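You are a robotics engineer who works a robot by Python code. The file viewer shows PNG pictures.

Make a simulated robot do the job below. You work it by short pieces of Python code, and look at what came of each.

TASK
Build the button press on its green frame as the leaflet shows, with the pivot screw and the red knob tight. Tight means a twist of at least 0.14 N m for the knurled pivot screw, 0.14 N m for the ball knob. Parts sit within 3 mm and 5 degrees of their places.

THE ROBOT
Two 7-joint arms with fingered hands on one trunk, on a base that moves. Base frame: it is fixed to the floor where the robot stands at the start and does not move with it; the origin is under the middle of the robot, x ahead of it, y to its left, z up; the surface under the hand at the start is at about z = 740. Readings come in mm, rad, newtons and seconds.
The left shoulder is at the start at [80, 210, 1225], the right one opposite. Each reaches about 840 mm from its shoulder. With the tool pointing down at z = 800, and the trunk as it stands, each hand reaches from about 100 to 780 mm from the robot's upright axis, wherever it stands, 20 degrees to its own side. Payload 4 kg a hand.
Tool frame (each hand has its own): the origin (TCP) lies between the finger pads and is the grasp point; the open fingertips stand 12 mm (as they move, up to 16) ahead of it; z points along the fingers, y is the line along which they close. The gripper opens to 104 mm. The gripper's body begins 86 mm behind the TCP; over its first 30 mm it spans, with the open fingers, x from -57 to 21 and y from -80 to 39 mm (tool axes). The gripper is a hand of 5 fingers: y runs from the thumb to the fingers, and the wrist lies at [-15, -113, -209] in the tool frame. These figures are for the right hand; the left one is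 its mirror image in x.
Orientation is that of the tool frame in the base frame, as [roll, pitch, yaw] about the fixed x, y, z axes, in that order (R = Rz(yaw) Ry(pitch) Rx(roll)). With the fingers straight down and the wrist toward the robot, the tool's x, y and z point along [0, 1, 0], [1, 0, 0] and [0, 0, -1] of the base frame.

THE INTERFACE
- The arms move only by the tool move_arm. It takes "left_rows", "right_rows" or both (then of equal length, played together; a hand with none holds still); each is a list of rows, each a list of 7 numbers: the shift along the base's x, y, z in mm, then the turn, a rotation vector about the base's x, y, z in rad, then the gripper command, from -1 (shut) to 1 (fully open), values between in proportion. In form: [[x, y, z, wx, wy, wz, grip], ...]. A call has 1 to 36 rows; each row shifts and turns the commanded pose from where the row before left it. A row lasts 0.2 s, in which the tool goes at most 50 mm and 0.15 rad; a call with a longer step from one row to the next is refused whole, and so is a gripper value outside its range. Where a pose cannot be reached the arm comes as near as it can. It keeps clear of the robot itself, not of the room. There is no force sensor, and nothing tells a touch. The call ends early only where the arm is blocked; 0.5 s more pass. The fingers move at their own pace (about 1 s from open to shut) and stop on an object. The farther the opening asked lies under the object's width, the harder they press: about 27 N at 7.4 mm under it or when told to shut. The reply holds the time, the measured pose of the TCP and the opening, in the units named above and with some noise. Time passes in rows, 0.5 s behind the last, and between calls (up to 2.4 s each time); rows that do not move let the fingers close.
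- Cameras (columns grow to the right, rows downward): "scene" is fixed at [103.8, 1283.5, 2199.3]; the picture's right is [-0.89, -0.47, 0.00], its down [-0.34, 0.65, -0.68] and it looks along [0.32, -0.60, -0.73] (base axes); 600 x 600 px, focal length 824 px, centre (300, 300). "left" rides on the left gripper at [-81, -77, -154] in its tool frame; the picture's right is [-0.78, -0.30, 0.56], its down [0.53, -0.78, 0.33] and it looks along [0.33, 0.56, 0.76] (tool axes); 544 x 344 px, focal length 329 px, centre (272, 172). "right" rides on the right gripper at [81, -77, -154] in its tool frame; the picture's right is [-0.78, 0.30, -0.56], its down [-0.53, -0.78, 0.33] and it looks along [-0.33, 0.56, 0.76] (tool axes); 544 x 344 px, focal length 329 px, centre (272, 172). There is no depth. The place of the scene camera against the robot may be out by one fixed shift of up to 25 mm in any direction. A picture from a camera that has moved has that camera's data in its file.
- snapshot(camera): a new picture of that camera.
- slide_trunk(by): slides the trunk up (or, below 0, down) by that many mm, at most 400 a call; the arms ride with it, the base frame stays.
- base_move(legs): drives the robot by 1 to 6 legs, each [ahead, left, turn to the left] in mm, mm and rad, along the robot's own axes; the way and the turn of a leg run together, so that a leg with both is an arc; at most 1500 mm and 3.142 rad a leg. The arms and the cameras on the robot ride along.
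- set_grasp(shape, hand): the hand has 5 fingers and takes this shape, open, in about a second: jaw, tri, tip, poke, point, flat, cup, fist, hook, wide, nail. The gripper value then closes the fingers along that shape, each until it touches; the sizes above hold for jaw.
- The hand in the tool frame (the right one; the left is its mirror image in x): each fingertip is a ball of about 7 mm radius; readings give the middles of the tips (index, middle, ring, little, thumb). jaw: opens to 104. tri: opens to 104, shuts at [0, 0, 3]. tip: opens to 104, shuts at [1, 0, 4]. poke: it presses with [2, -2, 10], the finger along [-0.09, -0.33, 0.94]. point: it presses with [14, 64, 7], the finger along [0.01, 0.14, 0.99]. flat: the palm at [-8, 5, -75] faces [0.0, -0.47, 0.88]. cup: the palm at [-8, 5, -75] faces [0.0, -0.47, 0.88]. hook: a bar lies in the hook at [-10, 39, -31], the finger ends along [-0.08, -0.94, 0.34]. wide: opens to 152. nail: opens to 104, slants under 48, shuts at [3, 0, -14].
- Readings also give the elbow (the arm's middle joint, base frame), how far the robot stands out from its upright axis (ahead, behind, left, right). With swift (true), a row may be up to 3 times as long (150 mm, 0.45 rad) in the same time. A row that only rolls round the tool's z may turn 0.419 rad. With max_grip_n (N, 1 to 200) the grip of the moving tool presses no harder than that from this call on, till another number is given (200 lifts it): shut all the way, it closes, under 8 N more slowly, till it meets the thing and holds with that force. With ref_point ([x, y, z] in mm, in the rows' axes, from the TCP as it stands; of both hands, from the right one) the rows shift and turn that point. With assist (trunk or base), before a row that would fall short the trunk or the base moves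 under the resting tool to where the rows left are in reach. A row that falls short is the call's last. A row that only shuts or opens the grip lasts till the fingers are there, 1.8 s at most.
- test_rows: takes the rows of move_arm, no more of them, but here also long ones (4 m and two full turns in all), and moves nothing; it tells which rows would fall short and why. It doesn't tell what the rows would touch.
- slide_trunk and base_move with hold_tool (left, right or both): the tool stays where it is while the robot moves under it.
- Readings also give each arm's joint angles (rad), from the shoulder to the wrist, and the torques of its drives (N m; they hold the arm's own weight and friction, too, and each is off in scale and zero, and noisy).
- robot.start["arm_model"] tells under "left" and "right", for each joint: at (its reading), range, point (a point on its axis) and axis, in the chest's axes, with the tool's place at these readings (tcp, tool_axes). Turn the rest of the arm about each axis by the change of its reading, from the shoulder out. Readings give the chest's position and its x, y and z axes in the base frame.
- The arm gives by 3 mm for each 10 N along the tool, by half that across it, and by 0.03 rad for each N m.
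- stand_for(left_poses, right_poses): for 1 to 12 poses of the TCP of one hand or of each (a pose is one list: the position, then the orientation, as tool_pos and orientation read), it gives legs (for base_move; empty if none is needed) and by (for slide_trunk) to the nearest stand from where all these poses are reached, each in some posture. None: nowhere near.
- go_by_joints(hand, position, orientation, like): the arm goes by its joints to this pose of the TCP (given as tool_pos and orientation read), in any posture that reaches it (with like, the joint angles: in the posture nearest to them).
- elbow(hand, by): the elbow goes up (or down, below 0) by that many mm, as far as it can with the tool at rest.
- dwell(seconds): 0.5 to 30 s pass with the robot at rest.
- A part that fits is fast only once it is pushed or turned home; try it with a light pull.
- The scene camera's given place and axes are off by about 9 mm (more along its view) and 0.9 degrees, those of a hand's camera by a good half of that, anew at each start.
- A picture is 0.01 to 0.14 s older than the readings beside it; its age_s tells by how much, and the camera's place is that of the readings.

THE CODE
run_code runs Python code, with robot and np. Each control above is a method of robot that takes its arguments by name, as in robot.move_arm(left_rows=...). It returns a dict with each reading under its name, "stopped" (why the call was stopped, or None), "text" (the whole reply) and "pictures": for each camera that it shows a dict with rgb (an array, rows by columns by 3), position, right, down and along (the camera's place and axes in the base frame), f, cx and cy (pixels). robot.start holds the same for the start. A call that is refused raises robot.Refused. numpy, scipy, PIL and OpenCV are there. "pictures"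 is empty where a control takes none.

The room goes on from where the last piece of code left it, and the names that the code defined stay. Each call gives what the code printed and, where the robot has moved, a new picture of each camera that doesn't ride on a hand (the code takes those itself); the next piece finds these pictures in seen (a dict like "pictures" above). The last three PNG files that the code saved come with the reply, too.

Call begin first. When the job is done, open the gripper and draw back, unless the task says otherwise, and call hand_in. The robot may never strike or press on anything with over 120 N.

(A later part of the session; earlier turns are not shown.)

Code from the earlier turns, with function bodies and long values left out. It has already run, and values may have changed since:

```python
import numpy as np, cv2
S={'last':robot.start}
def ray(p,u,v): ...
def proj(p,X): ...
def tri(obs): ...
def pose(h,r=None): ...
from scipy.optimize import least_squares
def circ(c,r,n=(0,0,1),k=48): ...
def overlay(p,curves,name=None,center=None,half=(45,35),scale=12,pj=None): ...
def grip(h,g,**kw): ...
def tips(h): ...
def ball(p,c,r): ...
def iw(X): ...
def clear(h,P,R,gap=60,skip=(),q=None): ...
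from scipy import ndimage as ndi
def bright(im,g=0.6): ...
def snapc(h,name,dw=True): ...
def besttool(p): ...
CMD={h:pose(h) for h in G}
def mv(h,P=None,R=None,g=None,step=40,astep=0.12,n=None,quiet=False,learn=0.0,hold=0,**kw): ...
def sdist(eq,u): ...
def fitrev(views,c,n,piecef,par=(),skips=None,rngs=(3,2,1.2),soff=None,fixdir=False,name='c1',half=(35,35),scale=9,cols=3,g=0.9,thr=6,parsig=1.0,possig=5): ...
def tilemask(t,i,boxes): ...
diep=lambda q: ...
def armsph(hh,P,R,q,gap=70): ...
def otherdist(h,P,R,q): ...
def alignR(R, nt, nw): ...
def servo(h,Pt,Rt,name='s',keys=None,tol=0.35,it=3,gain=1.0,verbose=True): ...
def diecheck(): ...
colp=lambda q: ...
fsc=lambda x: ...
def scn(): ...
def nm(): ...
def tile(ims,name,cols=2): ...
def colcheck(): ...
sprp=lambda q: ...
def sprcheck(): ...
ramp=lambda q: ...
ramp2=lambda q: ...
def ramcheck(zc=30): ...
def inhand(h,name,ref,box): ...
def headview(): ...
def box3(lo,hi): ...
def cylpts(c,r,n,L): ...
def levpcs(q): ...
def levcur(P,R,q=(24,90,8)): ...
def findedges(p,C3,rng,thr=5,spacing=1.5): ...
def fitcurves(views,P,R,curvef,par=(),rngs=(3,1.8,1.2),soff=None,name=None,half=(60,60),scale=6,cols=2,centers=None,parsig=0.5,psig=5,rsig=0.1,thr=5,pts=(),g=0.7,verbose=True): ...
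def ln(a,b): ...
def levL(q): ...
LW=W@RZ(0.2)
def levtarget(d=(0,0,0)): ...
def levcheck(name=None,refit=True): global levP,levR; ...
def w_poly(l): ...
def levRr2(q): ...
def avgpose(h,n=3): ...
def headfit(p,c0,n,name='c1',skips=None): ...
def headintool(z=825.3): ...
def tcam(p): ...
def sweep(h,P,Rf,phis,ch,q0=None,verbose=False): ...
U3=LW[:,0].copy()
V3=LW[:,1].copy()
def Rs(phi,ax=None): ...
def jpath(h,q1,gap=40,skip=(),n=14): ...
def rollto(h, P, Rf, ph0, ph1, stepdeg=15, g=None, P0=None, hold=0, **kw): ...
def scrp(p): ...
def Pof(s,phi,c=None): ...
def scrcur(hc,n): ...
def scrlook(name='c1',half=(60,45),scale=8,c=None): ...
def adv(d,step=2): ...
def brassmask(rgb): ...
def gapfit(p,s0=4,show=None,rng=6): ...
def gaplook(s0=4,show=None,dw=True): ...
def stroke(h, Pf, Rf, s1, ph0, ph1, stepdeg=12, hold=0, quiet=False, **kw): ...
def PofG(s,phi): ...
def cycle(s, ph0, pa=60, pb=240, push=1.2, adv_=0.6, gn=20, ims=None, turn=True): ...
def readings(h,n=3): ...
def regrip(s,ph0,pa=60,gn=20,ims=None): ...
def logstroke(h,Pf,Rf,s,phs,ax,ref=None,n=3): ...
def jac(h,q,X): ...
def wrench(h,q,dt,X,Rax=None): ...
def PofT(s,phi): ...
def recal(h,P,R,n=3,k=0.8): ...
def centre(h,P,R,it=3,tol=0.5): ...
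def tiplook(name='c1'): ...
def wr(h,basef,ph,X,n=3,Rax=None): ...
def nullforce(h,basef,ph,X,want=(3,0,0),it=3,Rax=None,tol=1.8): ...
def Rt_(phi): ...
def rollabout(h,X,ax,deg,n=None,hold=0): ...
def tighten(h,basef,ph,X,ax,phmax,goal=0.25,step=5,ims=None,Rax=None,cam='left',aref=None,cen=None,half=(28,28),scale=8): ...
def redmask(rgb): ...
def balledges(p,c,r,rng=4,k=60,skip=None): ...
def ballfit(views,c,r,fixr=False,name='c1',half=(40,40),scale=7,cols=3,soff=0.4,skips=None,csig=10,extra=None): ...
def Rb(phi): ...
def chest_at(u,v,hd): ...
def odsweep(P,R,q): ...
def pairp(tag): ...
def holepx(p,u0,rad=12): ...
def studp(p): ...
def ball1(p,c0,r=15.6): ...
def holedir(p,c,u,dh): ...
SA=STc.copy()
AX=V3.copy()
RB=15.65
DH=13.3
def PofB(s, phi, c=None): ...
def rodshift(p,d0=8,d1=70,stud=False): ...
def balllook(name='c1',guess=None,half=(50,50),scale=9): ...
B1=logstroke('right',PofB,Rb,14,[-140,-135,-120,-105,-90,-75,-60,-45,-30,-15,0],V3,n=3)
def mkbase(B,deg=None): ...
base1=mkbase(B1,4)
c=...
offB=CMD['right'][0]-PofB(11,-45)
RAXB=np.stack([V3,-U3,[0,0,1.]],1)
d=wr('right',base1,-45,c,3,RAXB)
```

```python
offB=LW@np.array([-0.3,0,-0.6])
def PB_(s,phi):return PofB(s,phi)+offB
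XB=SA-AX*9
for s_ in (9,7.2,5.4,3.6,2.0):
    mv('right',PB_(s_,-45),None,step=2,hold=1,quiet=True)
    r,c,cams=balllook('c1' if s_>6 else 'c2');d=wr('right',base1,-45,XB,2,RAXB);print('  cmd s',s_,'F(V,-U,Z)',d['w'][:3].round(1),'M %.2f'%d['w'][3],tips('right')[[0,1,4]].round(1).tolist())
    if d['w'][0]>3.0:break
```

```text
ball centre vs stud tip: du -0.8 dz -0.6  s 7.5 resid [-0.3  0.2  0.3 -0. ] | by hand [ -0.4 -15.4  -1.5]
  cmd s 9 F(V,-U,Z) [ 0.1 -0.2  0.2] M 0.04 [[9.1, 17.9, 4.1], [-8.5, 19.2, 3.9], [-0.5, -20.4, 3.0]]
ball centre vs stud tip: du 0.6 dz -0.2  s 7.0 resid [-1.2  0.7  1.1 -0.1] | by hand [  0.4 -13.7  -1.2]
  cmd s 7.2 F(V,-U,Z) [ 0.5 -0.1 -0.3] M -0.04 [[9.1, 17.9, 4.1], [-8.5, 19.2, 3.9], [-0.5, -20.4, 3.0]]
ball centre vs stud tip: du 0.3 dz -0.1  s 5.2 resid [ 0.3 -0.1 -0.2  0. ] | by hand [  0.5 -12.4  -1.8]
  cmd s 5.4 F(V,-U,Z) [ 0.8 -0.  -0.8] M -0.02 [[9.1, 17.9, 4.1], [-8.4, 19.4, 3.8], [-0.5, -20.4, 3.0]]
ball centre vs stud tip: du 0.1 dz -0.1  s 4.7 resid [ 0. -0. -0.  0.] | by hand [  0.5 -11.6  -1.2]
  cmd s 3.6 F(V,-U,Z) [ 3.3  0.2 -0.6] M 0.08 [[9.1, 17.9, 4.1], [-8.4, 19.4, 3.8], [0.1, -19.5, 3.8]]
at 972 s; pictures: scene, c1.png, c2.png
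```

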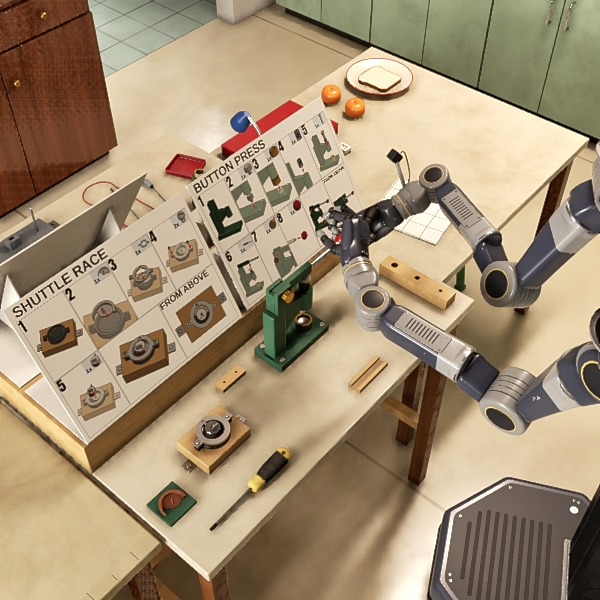

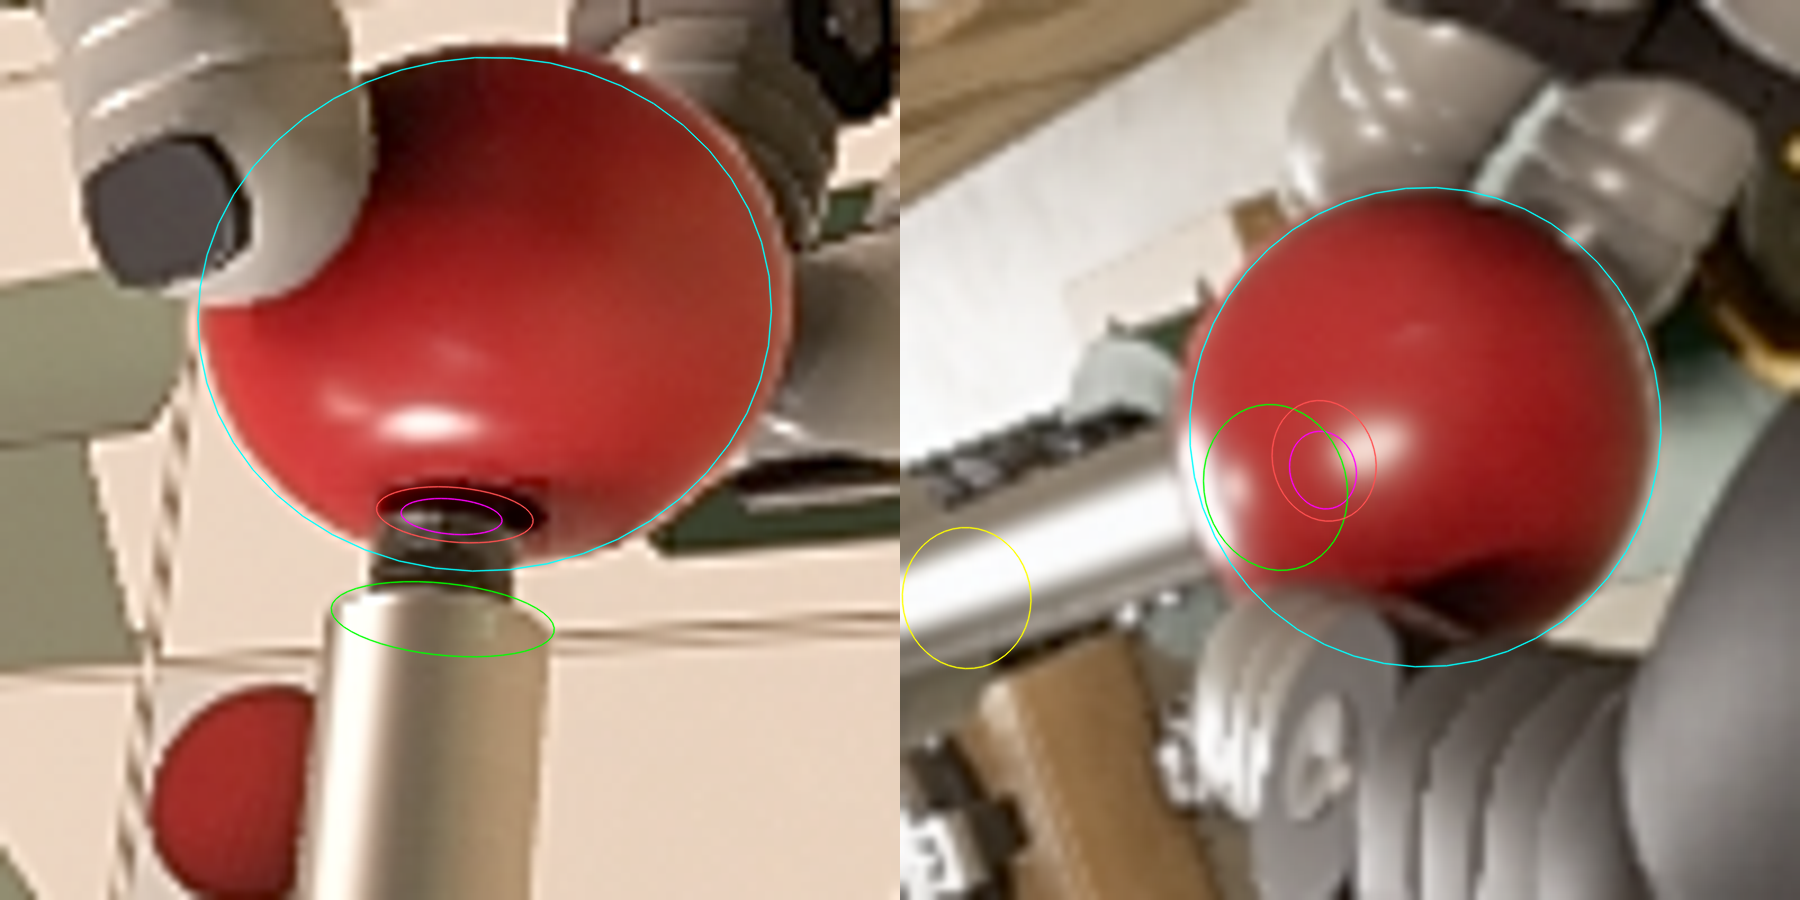

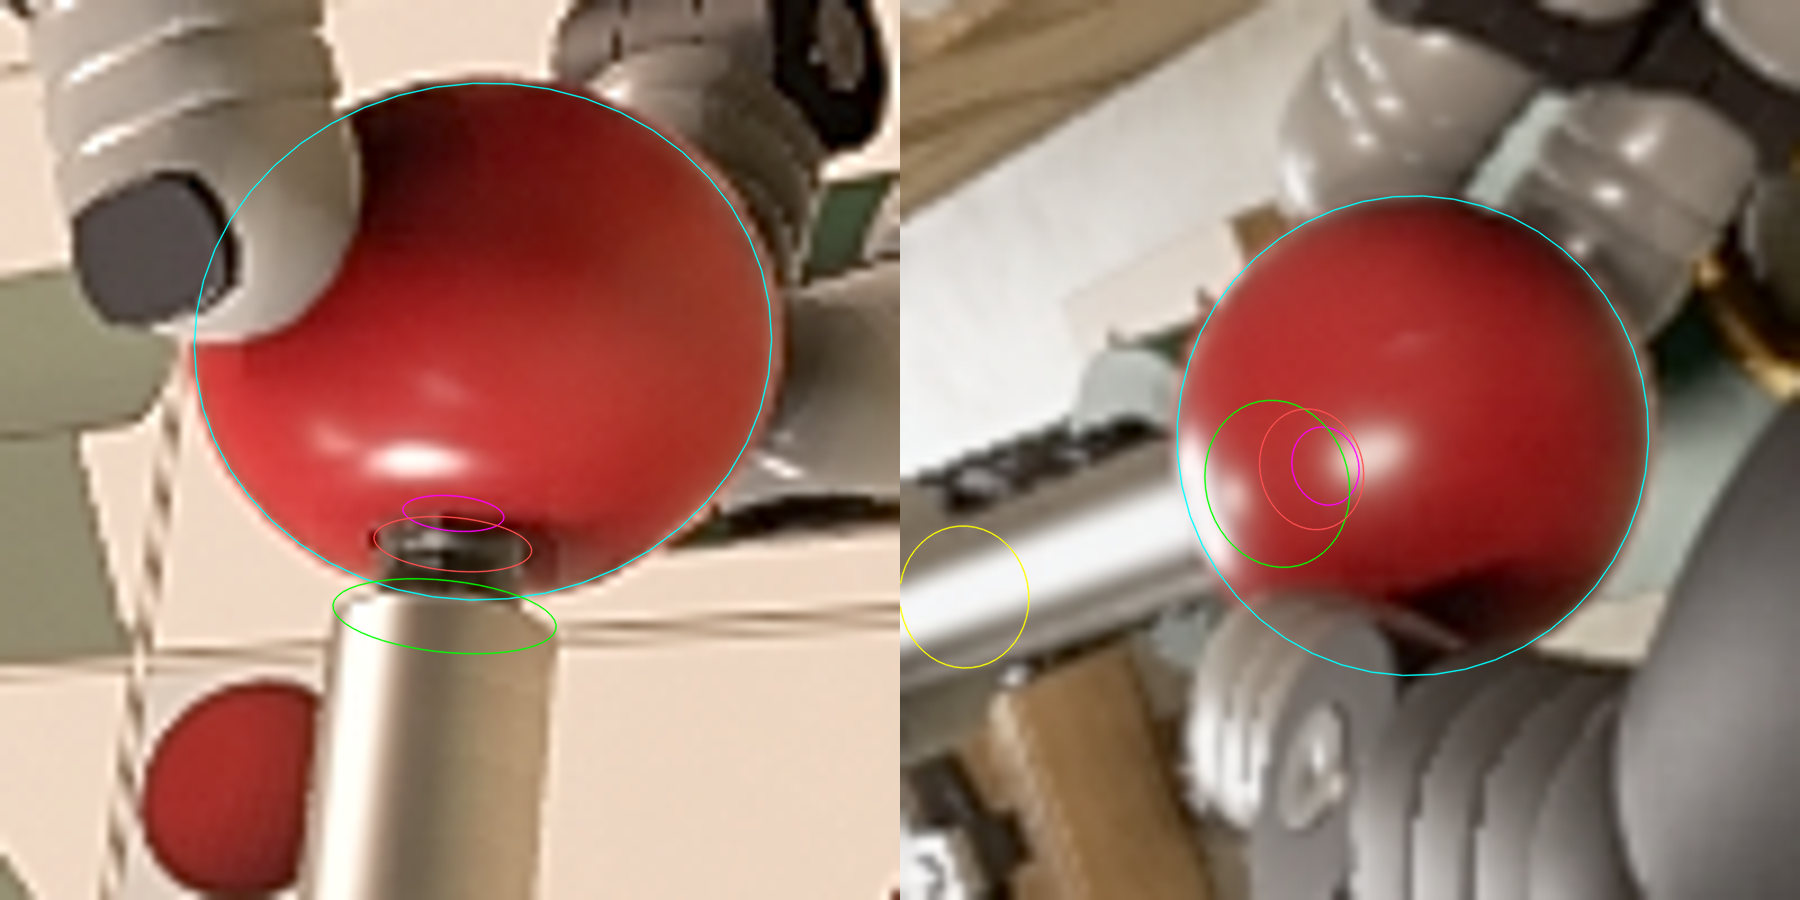

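```python
def sleft(ims=None,s0=4):
    # axial place of the ball from the fixed left camera (ball taken to be on the rod's axis)
    a=snapc('left',nm(),False);o,nn=rodshift(a);q=dict(a,cx=a['cx']+o[0],cy=a['cy']+o[1]);c,E=ball1(q,SA+AX*(6.6-s0-DH),RB);oo,dd=ray(q,*proj(q,c))
    n=np.cross(dd,np.cross(AX,dd));t=((oo-SA)@n)/(AX@n);s=6.6-t-DH;dz=(oo+dd*((SA+AX*t-oo)@dd)-SA)[2]
    if ims is not None:ims.append(overlay(dict(q,rgb=bright(q['rgb'],0.7)),[circ(SA+AX*6.6,5.9,AX)],center=proj(aB,SA-AX*3),half=(40,40),scale=6))
    return 's %.2f dz %.1f lever dz %.1f'%(s,dz,(o@nn)*0.55),s
aB=cams[0]
ims=[];ph=-45
for ph1,s_ in [(-90,3.8),(-140,3.6),(-120,3.0),(-90,2.9),(-60,2.8),(-30,2.7),(0,2.6)]:
    stroke('right',PB_,Rb,s_,ph,ph1,stepdeg=7,quiet=True);ph=ph1;d=wr('right',base1,ph,XB,2,RAXB)
    print(ph,'F',d['w'][:3].round(1),'M %.2f'%d['w'][3],sleft(ims)[0],tips('right')[[0,1,4]].round(1).tolist())
    if np.abs(d['w'][:3]).max()>12:break
tile(ims,'c1',4)
```

```text
-90 F [ 2.2 -1.2 -3.4] M -0.22 s 5.74 dz -0.1 lever dz 0.2 [[8.4, 18.4, 4.5], [-8.2, 18.1, 3.6], [5.0, -18.9, 2.6]]
-140 F [ -0.7  -2.2 -10. ] M 0.06 s 0.54 dz 0.3 lever dz -0.6 [[8.5, 10.6, 2.3], [-9.3, 20.5, 4.8], [7.8, -7.0, 0.6]]
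-120 F [ -1.8   0.4 -14.2] M 0.24 s 0.28 dz 0.2 lever dz -0.9 [[8.2, 9.1, 2.3], [-8.4, 22.8, 4.9], [6.0, -7.0, -0.1]]
at 980 s; pictures: scene, c1.png
```

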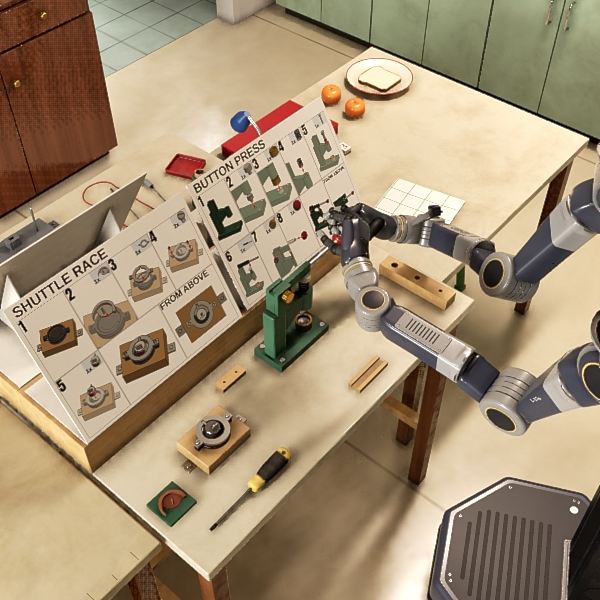

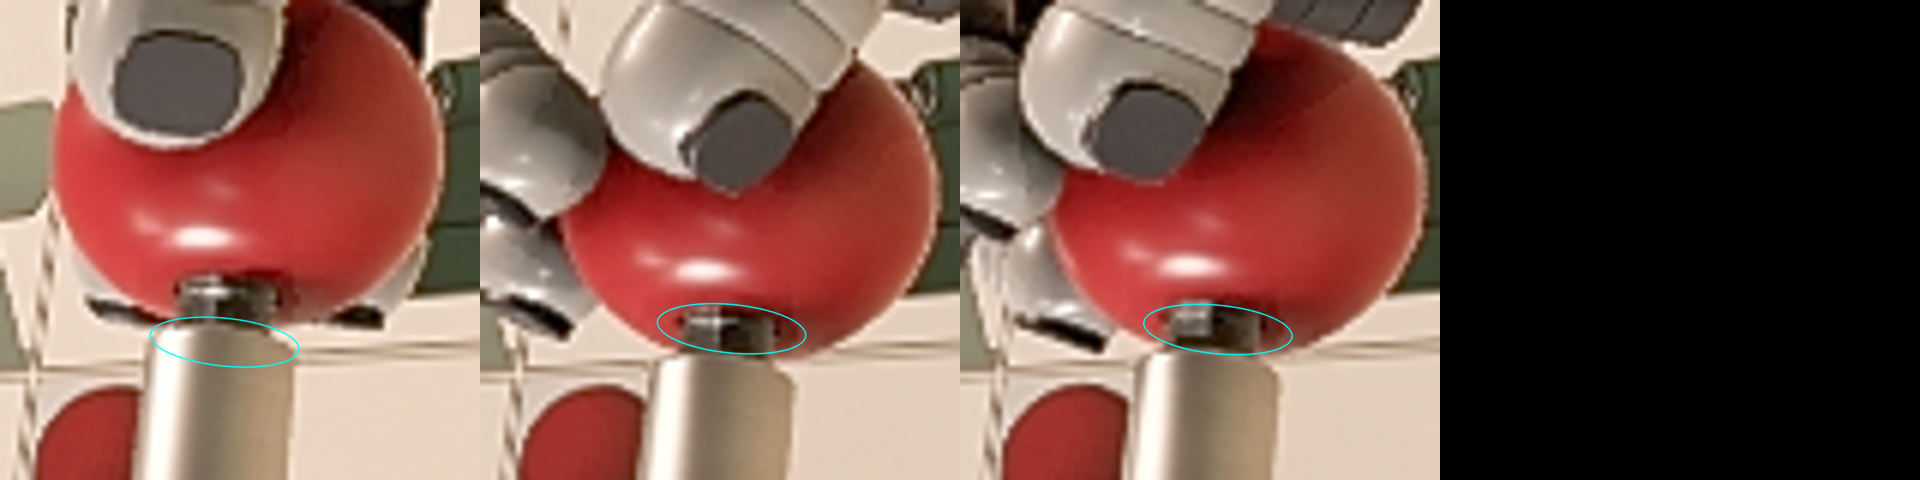

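```python
a,b=pairp(nm());print(tips('right').round(1));Pt,Rt=besttool(b);print('TCP',iw(Pt).round(1),'cmd',iw(CMD['right'][0]).round(1))
obs=[]
for p in (a,b):
    best=None
    for g in [SA+LW@[du,-11,dz] for du in (-10,-5,0,5,10) for dz in (-8,-4,0)]:
        try:c,E=ball1(p,g,RB)
        except Exception as ex:continue
        D=np.array([ray(p,*u)[1] for u in E]);sc=(np.abs(np.linalg.norm(np.cross(D,c-p['position']),axis=1)-RB)<0.4).sum()
        if best is None or sc>best[0]:best=(sc,c)
    print(best[0],(LW.T@(best[1]-SA)).round(1));obs.append((p,*proj(p,best[1])))
c,resid=tri(obs);print('ball rel',(LW.T@(c-SA)).round(1),resid,'in tool',(Rt.T@(c-Pt)).round(1))
cur=[circ(SA+AX*6.6,5.9,AX),circ(SA+AX*60,5.9,AX)]
tile([overlay(dict(q,rgb=bright(q['rgb'],0.75)),[ball(q,c,RB)]+cur,center=proj(q,SA+AX*4),half=(75,75),scale=6) for q in (a,b)],'c1')
tile([bright(a['rgb'],0.8),bright(b['rgb'],0.8)],'c2',2)
```

```text
[[  8.2   9.1   2.3]
 [ -8.4  22.8   4.9]
 [-25.7  -4.2 -65.9]
 [-37.3  -5.9 -70.3]
 [  5.7  -6.2   0.3]]
TCP [613.  218.1 978.8] cmd [613.5 217.7 971.5]
34 [ 5.7 -9.6 -0.7]
19 [  7.7 -10.8  -0.4]
ball rel [  7.9 -10.6  -0.6] [array([-0.3,  0. ]), array([0.1, 0.2])] in tool [-12.5   4.    3.3]
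at 980 s; pictures: scene, c1.png, c2.png
```

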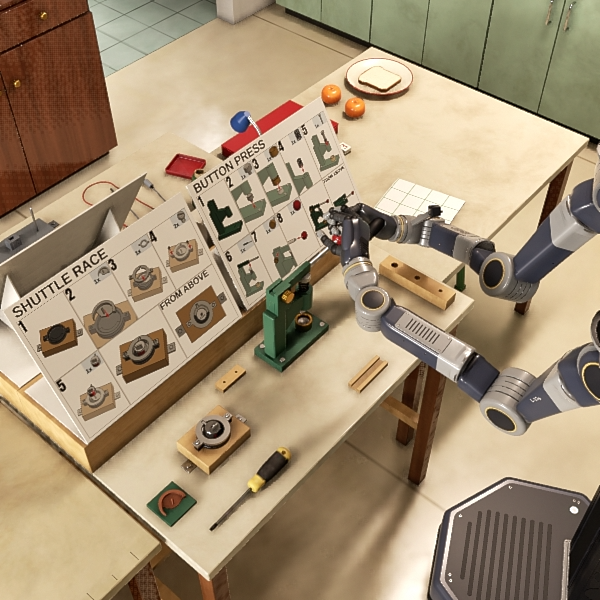

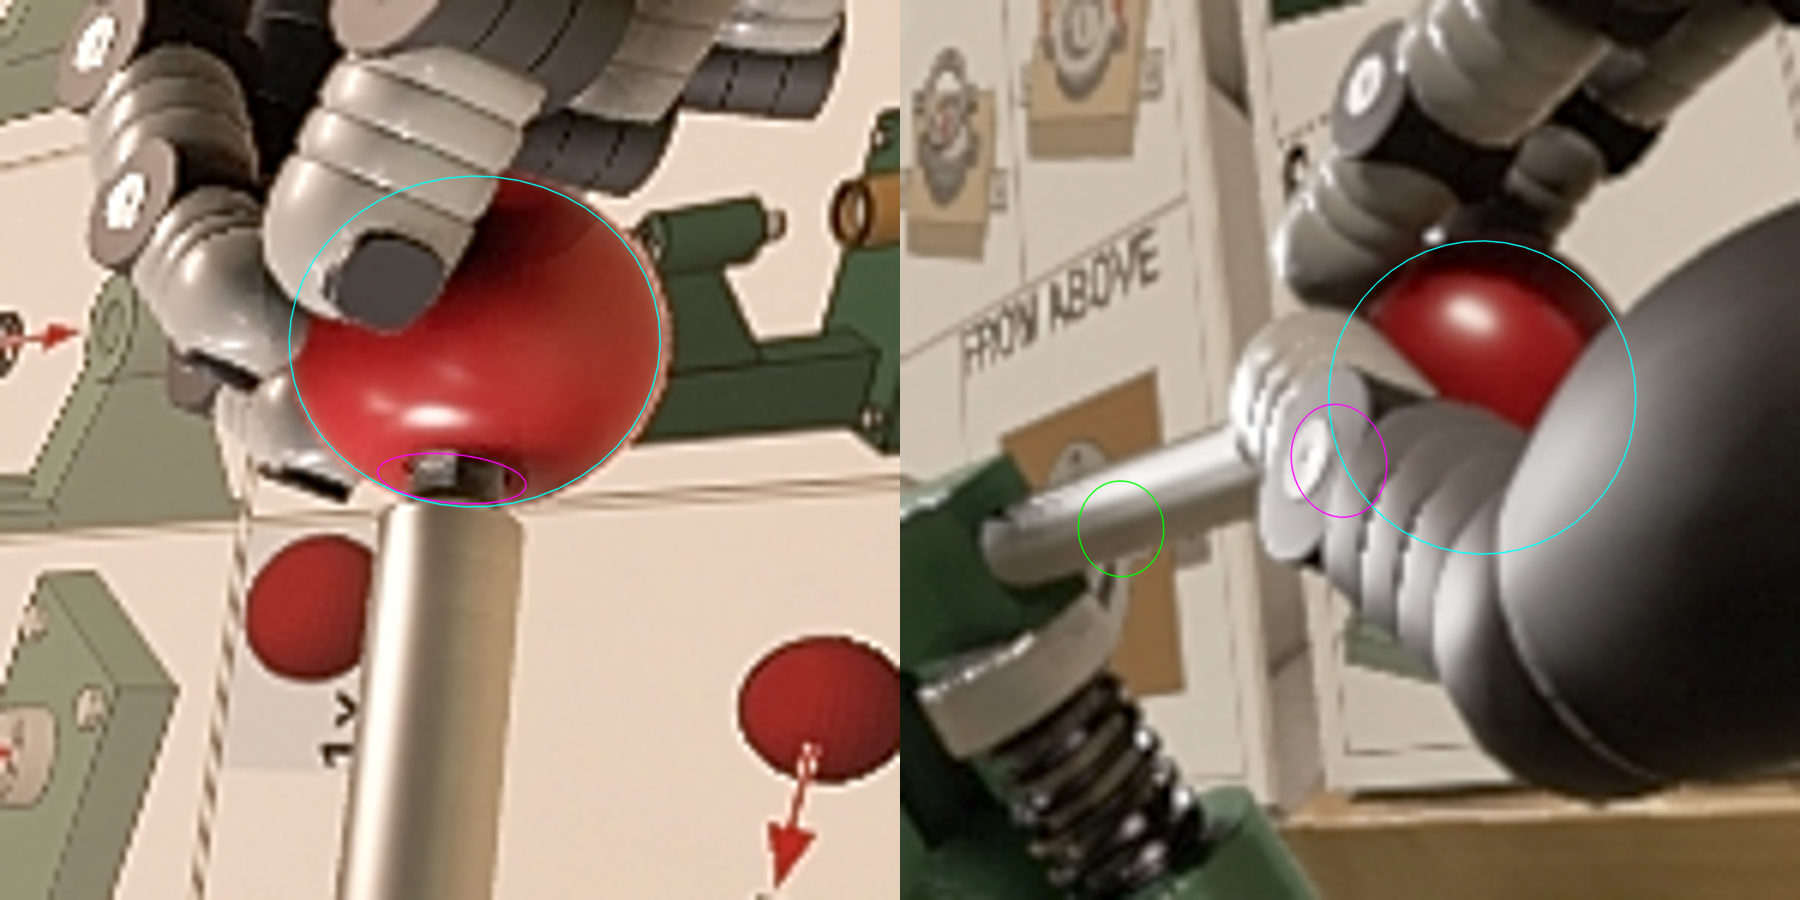

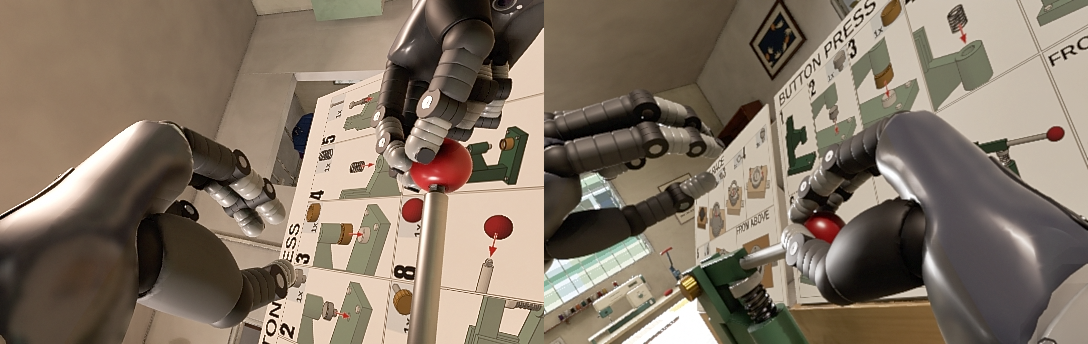

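```python
cprev=c.copy()
def ballnow(name=None,verbose=True):
    global cprev
    a,b=pairp(nm());Pt,Rt=besttool(b);obs=[]
    for p in (a,b):
        best=None
        for g in [cprev+LW@[du,0,dz] for du in (-4,0,4) for dz in (-3,0,3)]:
            try:c,E=ball1(p,g,RB)
            except Exception as ex:continue
            D=np.array([ray(p,*u)[1] for u in E]);sc=(np.abs(np.linalg.norm(np.cross(D,c-p['position']),axis=1)-RB)<0.4).sum()
            if best is None or sc>best[0]:best=(sc,c)
        obs.append((p,*proj(p,best[1])))
    c,resid=tri(obs);cprev=c
    if verbose:print('  ball rel',(LW.T@(c-SA)).round(1),'res %.1f'%np.abs(resid).max(),'in tool',(Rt.T@(c-Pt)).round(1),'tips',tips('right')[[0,1,4]].round(1).tolist())
    if name:tile([overlay(dict(q,rgb=bright(q['rgb'],0.75)),[ball(q,c,RB)],center=proj(q,SA-AX*4),half=(60,60),scale=7) for q in (a,b)],name)
    return c,Rt.T@(c-Pt)
def force(ph,n=2):
    d=wr('right',base1,ph,cprev,n,RAXB);print('  F(V,-U,Z)',d['w'][:3].round(1),'M %.2f'%d['w'][3],'lag',(LW.T@(d['P']-CMD['right'][0])).round(1));return d['w']
mv('right',CMD['right'][0]+V3*1.5+[0,0,1.5],None,quiet=True);force(-120)
grip('right',-1,max_grip_n=9);force(-120);ballnow()
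grip('right',-1,max_grip_n=4);force(-120);ballnow('c1')
```

```text
F(V,-U,Z) [  1.3   0.8 -13.2] M 0.07 lag [ 0.2 -0.1  5.4]
  F(V,-U,Z) [  1.9   0.2 -13.1] M -0.02 lag [ 0.2 -0.4  5.1]
  ball rel [ 6.5 -9.9 -0.6] res 0.3 in tool [-11.9   3.1   3.2] tips [[8.1, 9.9, 2.2], [-8.4, 22.2, 4.1], [6.9, -6.8, 0.4]]
  F(V,-U,Z) [ 1.1  0.8 -9.7] M 0.04 lag [-0.3 -1.1  2.7]
  ball rel [  8.5 -12.1   1.5] res 4.2 in tool [-8.2  7.3  1.5] tips [[9.0, 15.0, 3.7], [-7.8, 23.0, 6.1], [5.1, -13.3, 3.0]]
at 993 s; pictures: scene, c1.png
```

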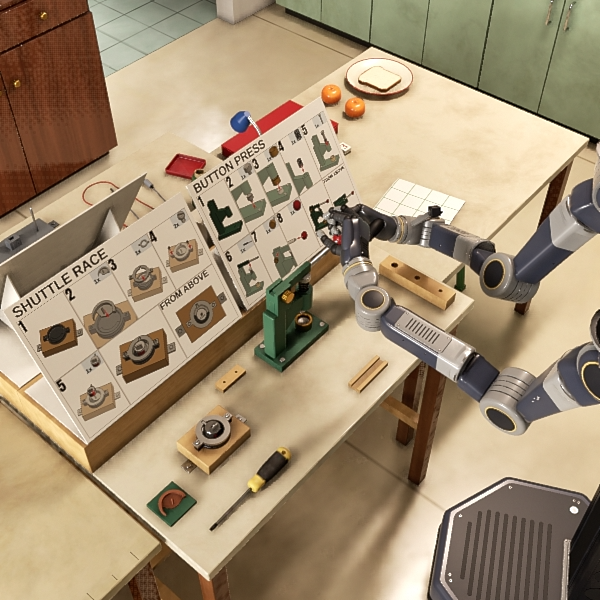

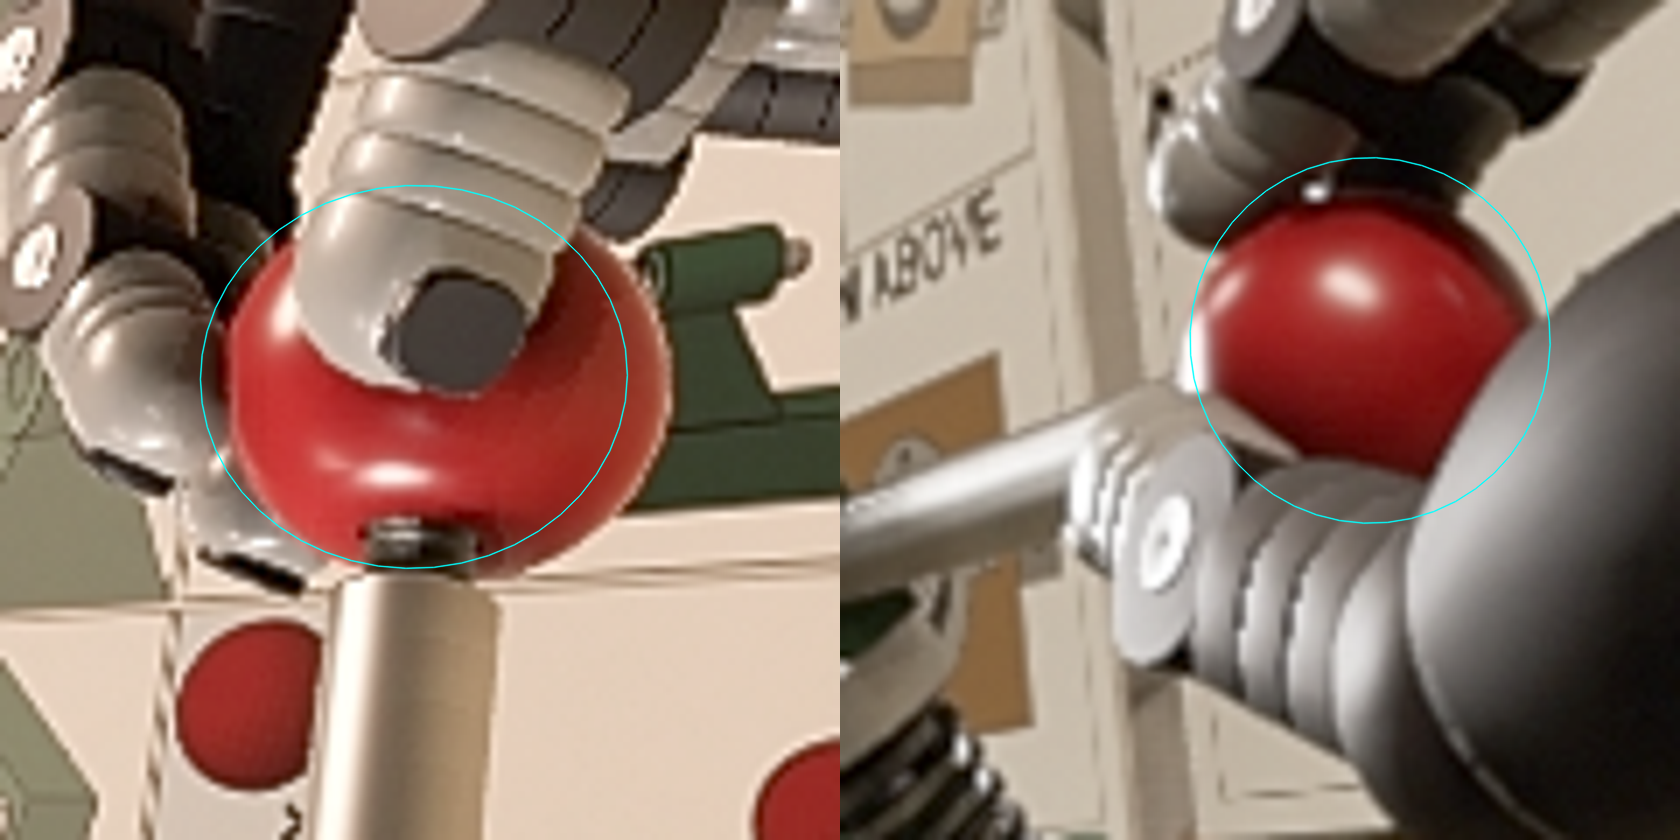

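```python
cprev=SA+LW@[7,-10.3,-0.6]
grip('right',-1,max_grip_n=2);force(-120);print(tips('right')[[0,1,4]].round(1).tolist())
for i in range(2):
    mv('right',CMD['right'][0]+U3*3.3+[0,0,-0.5],None,step=1.5,quiet=True);force(-120);c,ct=ballnow('c1' if i==0 else 'c2')
```

```text
F(V,-U,Z) [ 0.4  1.  -8.4] M 0.05 lag [ 0.2 -0.3  3.4]
[[8.5, 15.6, 3.7], [-7.8, 23.0, 6.1], [3.9, -16.1, 2.1]]
  F(V,-U,Z) [ 1.1 -1.7 -7.4] M 0.04 lag [ 0.3 -0.2  4.8]
  ball rel [  9.4 -11.9   1.5] res 3.7 in tool [-7.6  5.   0.8] tips [[8.5, 15.6, 3.7], [-8.7, 22.0, 5.2], [3.9, -16.1, 2.1]]
  F(V,-U,Z) [ 1.5 -2.5 -7.5] M 0.04 lag [-1.1  1.1  3.4]
  ball rel [ 10.5 -11.9   1.1] res 2.9 in tool [-5.8  4.  -0.5] tips [[8.5, 15.6, 3.7], [-8.7, 22.0, 5.2], [3.7, -16.7, 3.0]]
at 1000 s; pictures: scene, c1.png, c2.png
```

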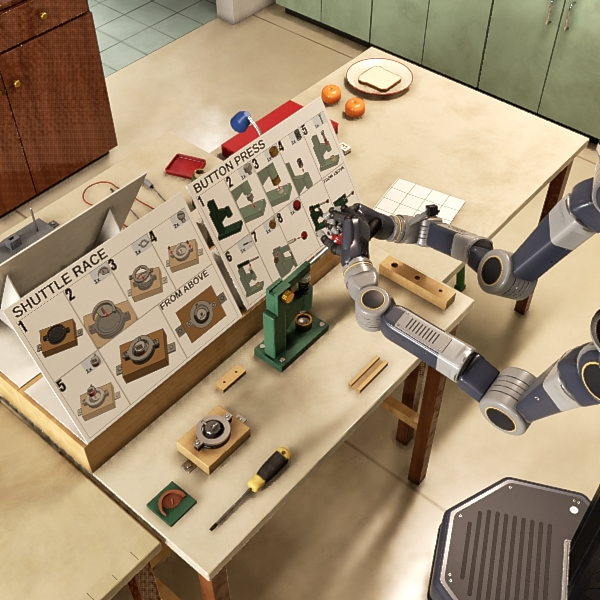

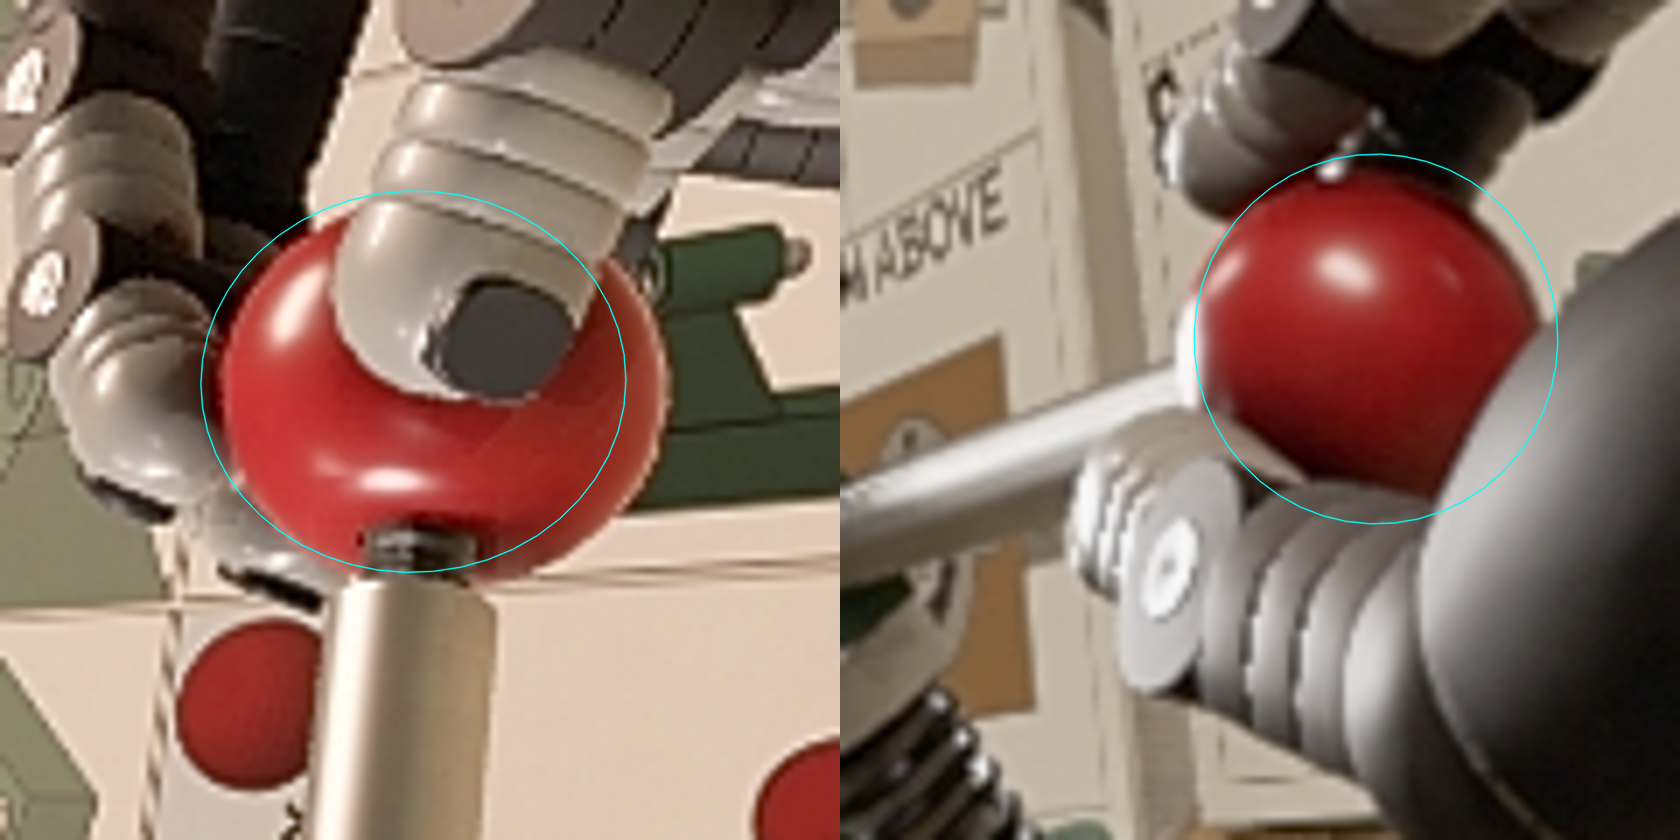

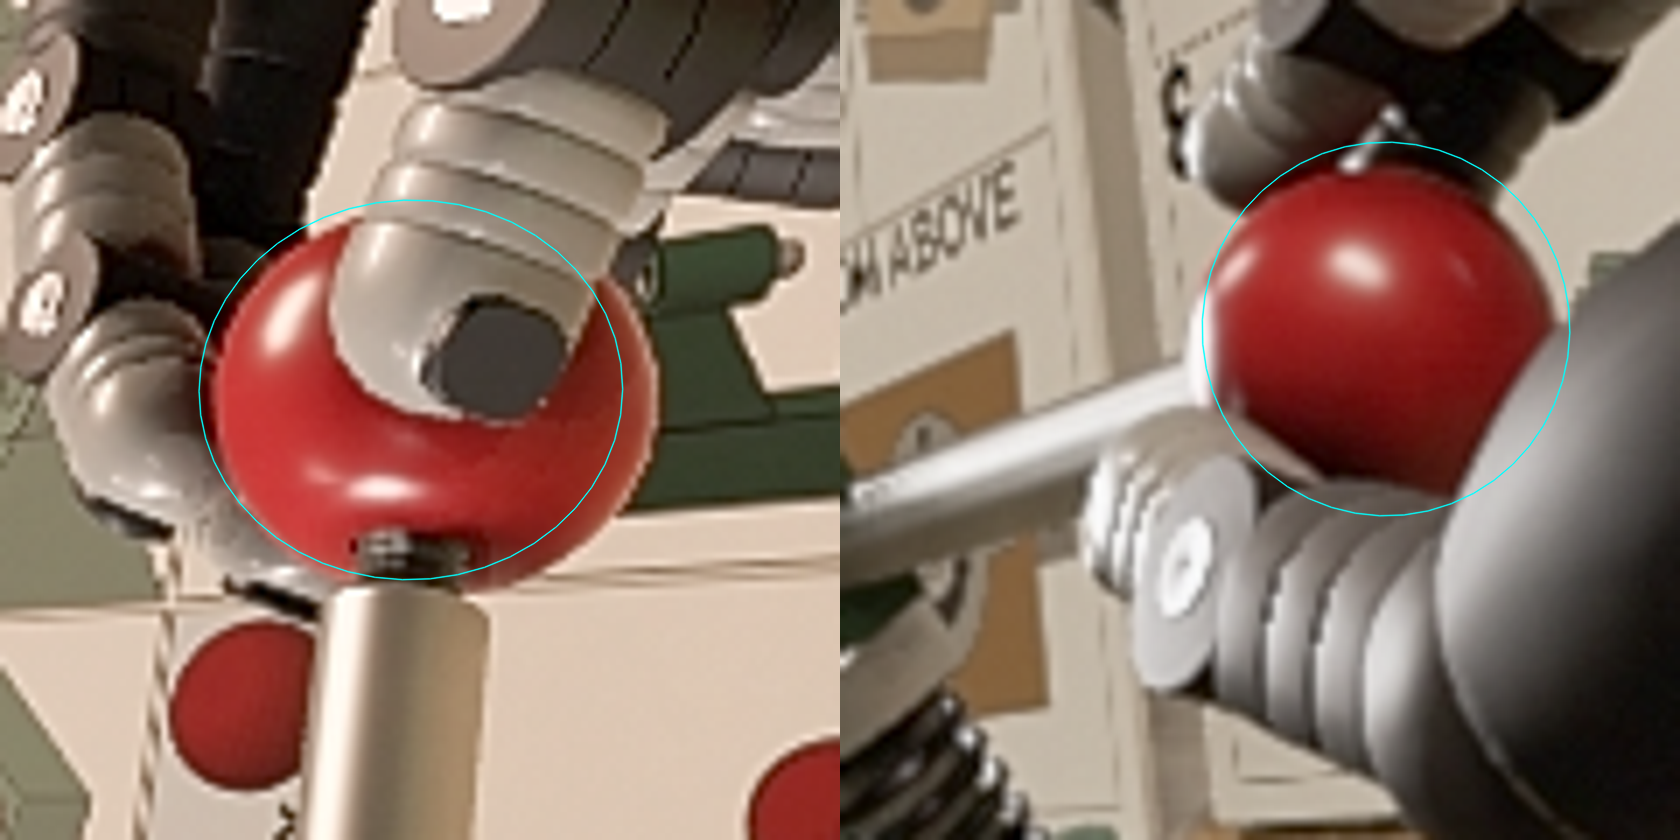

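```python
def balledges(p,c,r,rng=4,k=72,skip=None):
    f=p['rgb'].astype(float);m=ndi.gaussian_filter((f[...,0]-f[...,1])/(f[...,0]+f[...,1]+50),0.5);u=proj(p,circ(c,r,c-p['position'],k)[:-1]);cen=u.mean(0);out=[]
    for x in u:
        if skip and skip(x):continue
        n=(x-cen)/np.linalg.norm(x-cen);tt=np.arange(-rng,rng+0.01,0.2);q=x+tt[:,None]*n-0.5
        v=ndi.map_coordinates(m,[q[:,1],q[:,0]],order=1);hi,lo=np.median(v[:6]),np.median(v[-6:])
        if hi-lo<0.2 or hi<0.3 or lo>0.17:continue
        mid=lo+0.33*(hi-lo);i=np.nonzero(v>mid)[0].max()
        if i>=len(v)-1:continue
        out.append(x+n*(tt[i]+0.2*(v[i]-mid)/(v[i]-v[i+1])))
    return np.array(out).reshape(-1,2)
def balljoint(cams,c0,name=None,r=15.55):
    c=np.array(c0,float)
    for rg in (7,4,3):
        E=[balledges(p,c,r,rg) for p in cams];D=[np.array([ray(p,*u)[1] for u in e]).reshape(-1,3) for p,e in zip(cams,E)]
        def f(x):
            res=np.concatenate([(np.linalg.norm(np.cross(d,x[:3]+[0,0,x[3]*i]-p['position']),axis=1)-r)/0.3 for i,(p,d) in enumerate(zip(cams,D))]);return np.r_[np.sign(res)*np.sqrt(np.log1p(res**2)),(x[:3]-c0)/8,(x[3]-0.8)/0.3]
        x=least_squares(f,np.r_[c,0.8]).x;c=x[:3]
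    if name:
        ims=[]
        for i,p in enumerate(cams):
            cen=proj(p,SA-AX*4);im=overlay(dict(p,rgb=bright(p['rgb'],0.75)),[ball(p,c+[0,0,x[3]*i],r)],center=cen,half=(60,60),scale=7).copy();o=np.array([int(cen[0]-60),int(cen[1]-60)])
            for u in E[i]:cv2.circle(im,tuple(map(int,(u-o)*7)),2,(0,255,0),-1)
            ims.append(im)
        tile(ims,name)
    return c,c+[0,0,x[3]]
def ballnow(name=None):
    global cprev
    a,b=pairp(nm());Pt,Rt=besttool(b);c,cr=balljoint((a,b),cprev,name);cprev=c
    print('  ball rel',(LW.T@(c-SA)).round(1),'in tool',(Rt.T@(cr-Pt)).round(1),'tips',tips('right')[[0,1,4]].round(1).tolist());return cr,Rt.T@(cr-Pt)
cprev=SA+LW@[8.5,-10.5,-0.3]
c,ct=ballnow('c1');force(-120)
```

```text
ball rel [ 9.7 -9.9 -0.6] in tool [-6.2  2.8  1.6] tips [[8.5, 15.6, 3.7], [-8.7, 22.0, 5.2], [3.7, -16.7, 3.0]]
  F(V,-U,Z) [ 1.7 -2.1 -7.5] M 0.03 lag [-0.9  1.   3.3]
at 1002 s; pictures: scene, c1.png
```

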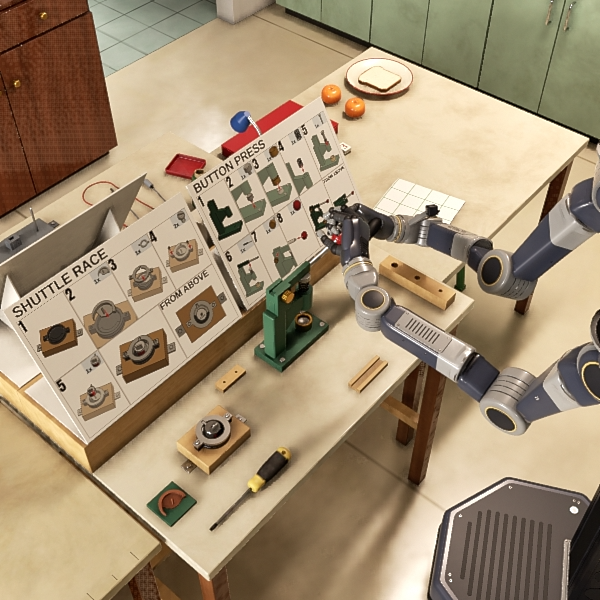

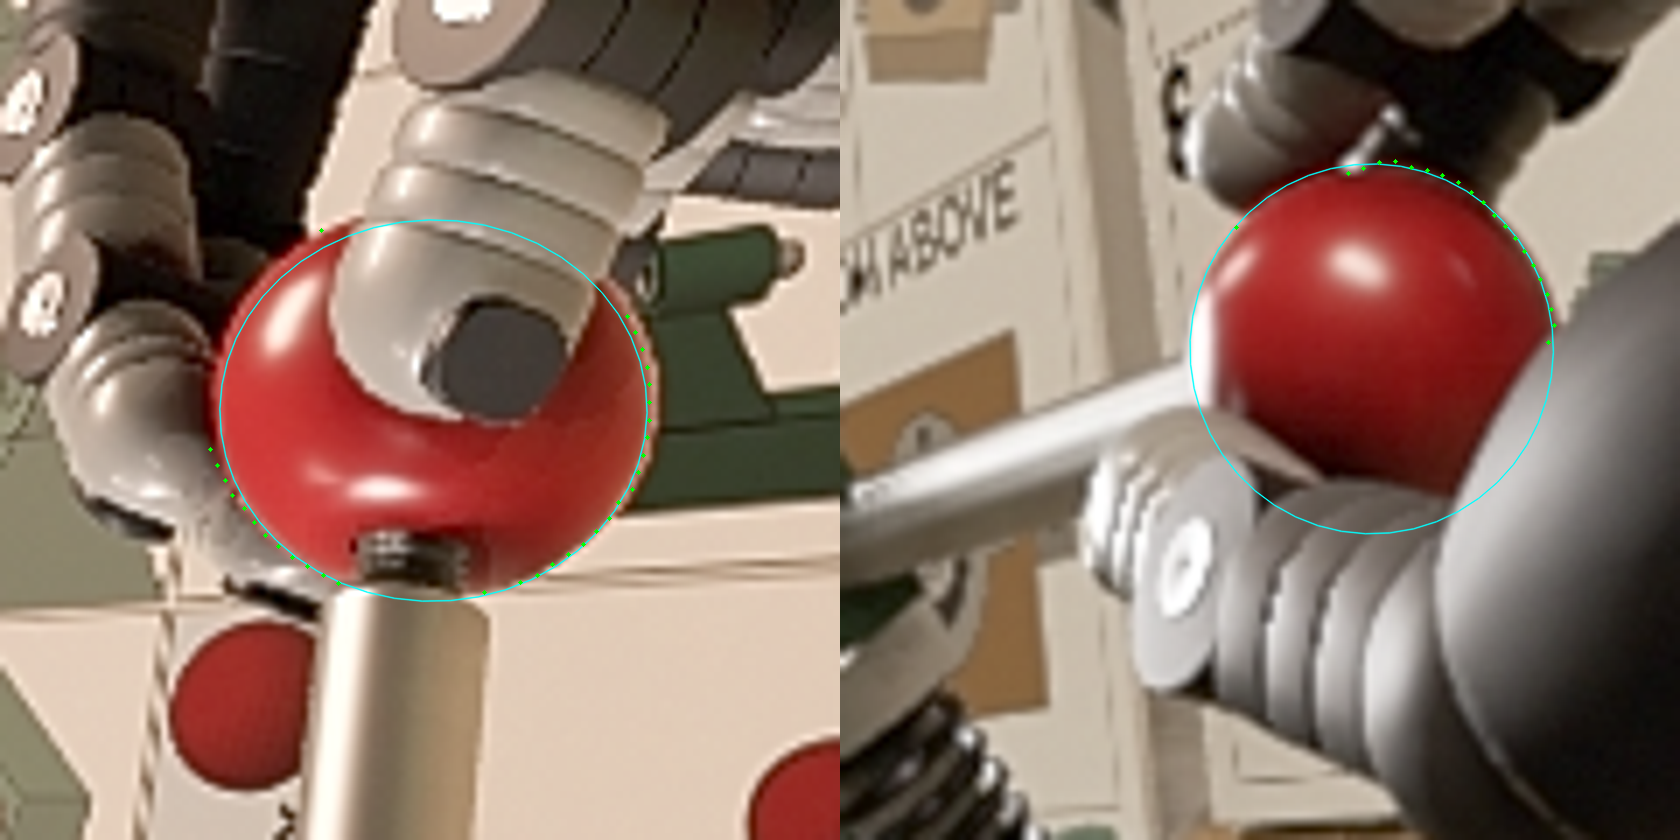

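```python
mv('right',CMD['right'][0]+LW@[3.0,0,-0.7],None,g=-0.45,n=3,hold=2,max_grip_n=8)
force(-120);c,ct=ballnow('c1')
```

```text
right [623.6 221.  970.8] err [ 0.6  1.8 -0.5] [-1.  2.  3.] gap 29.8 q [ 0.07  0.58  1.08  0.77  1.37 -1.52 -0.91]
  F(V,-U,Z) [ 0.1 -0.6 -0.9] M 0.01 lag [ 0.6  1.5 -0.6]
  ball rel [  9.5 -10.2   0. ] in tool [-0.4  1.5  1.6] tips [[9.4, 19.4, 5.3], [-7.7, 24.0, 5.7], [4.9, -20.6, 2.8]]
at 1005 s; pictures: scene, c1.png
```

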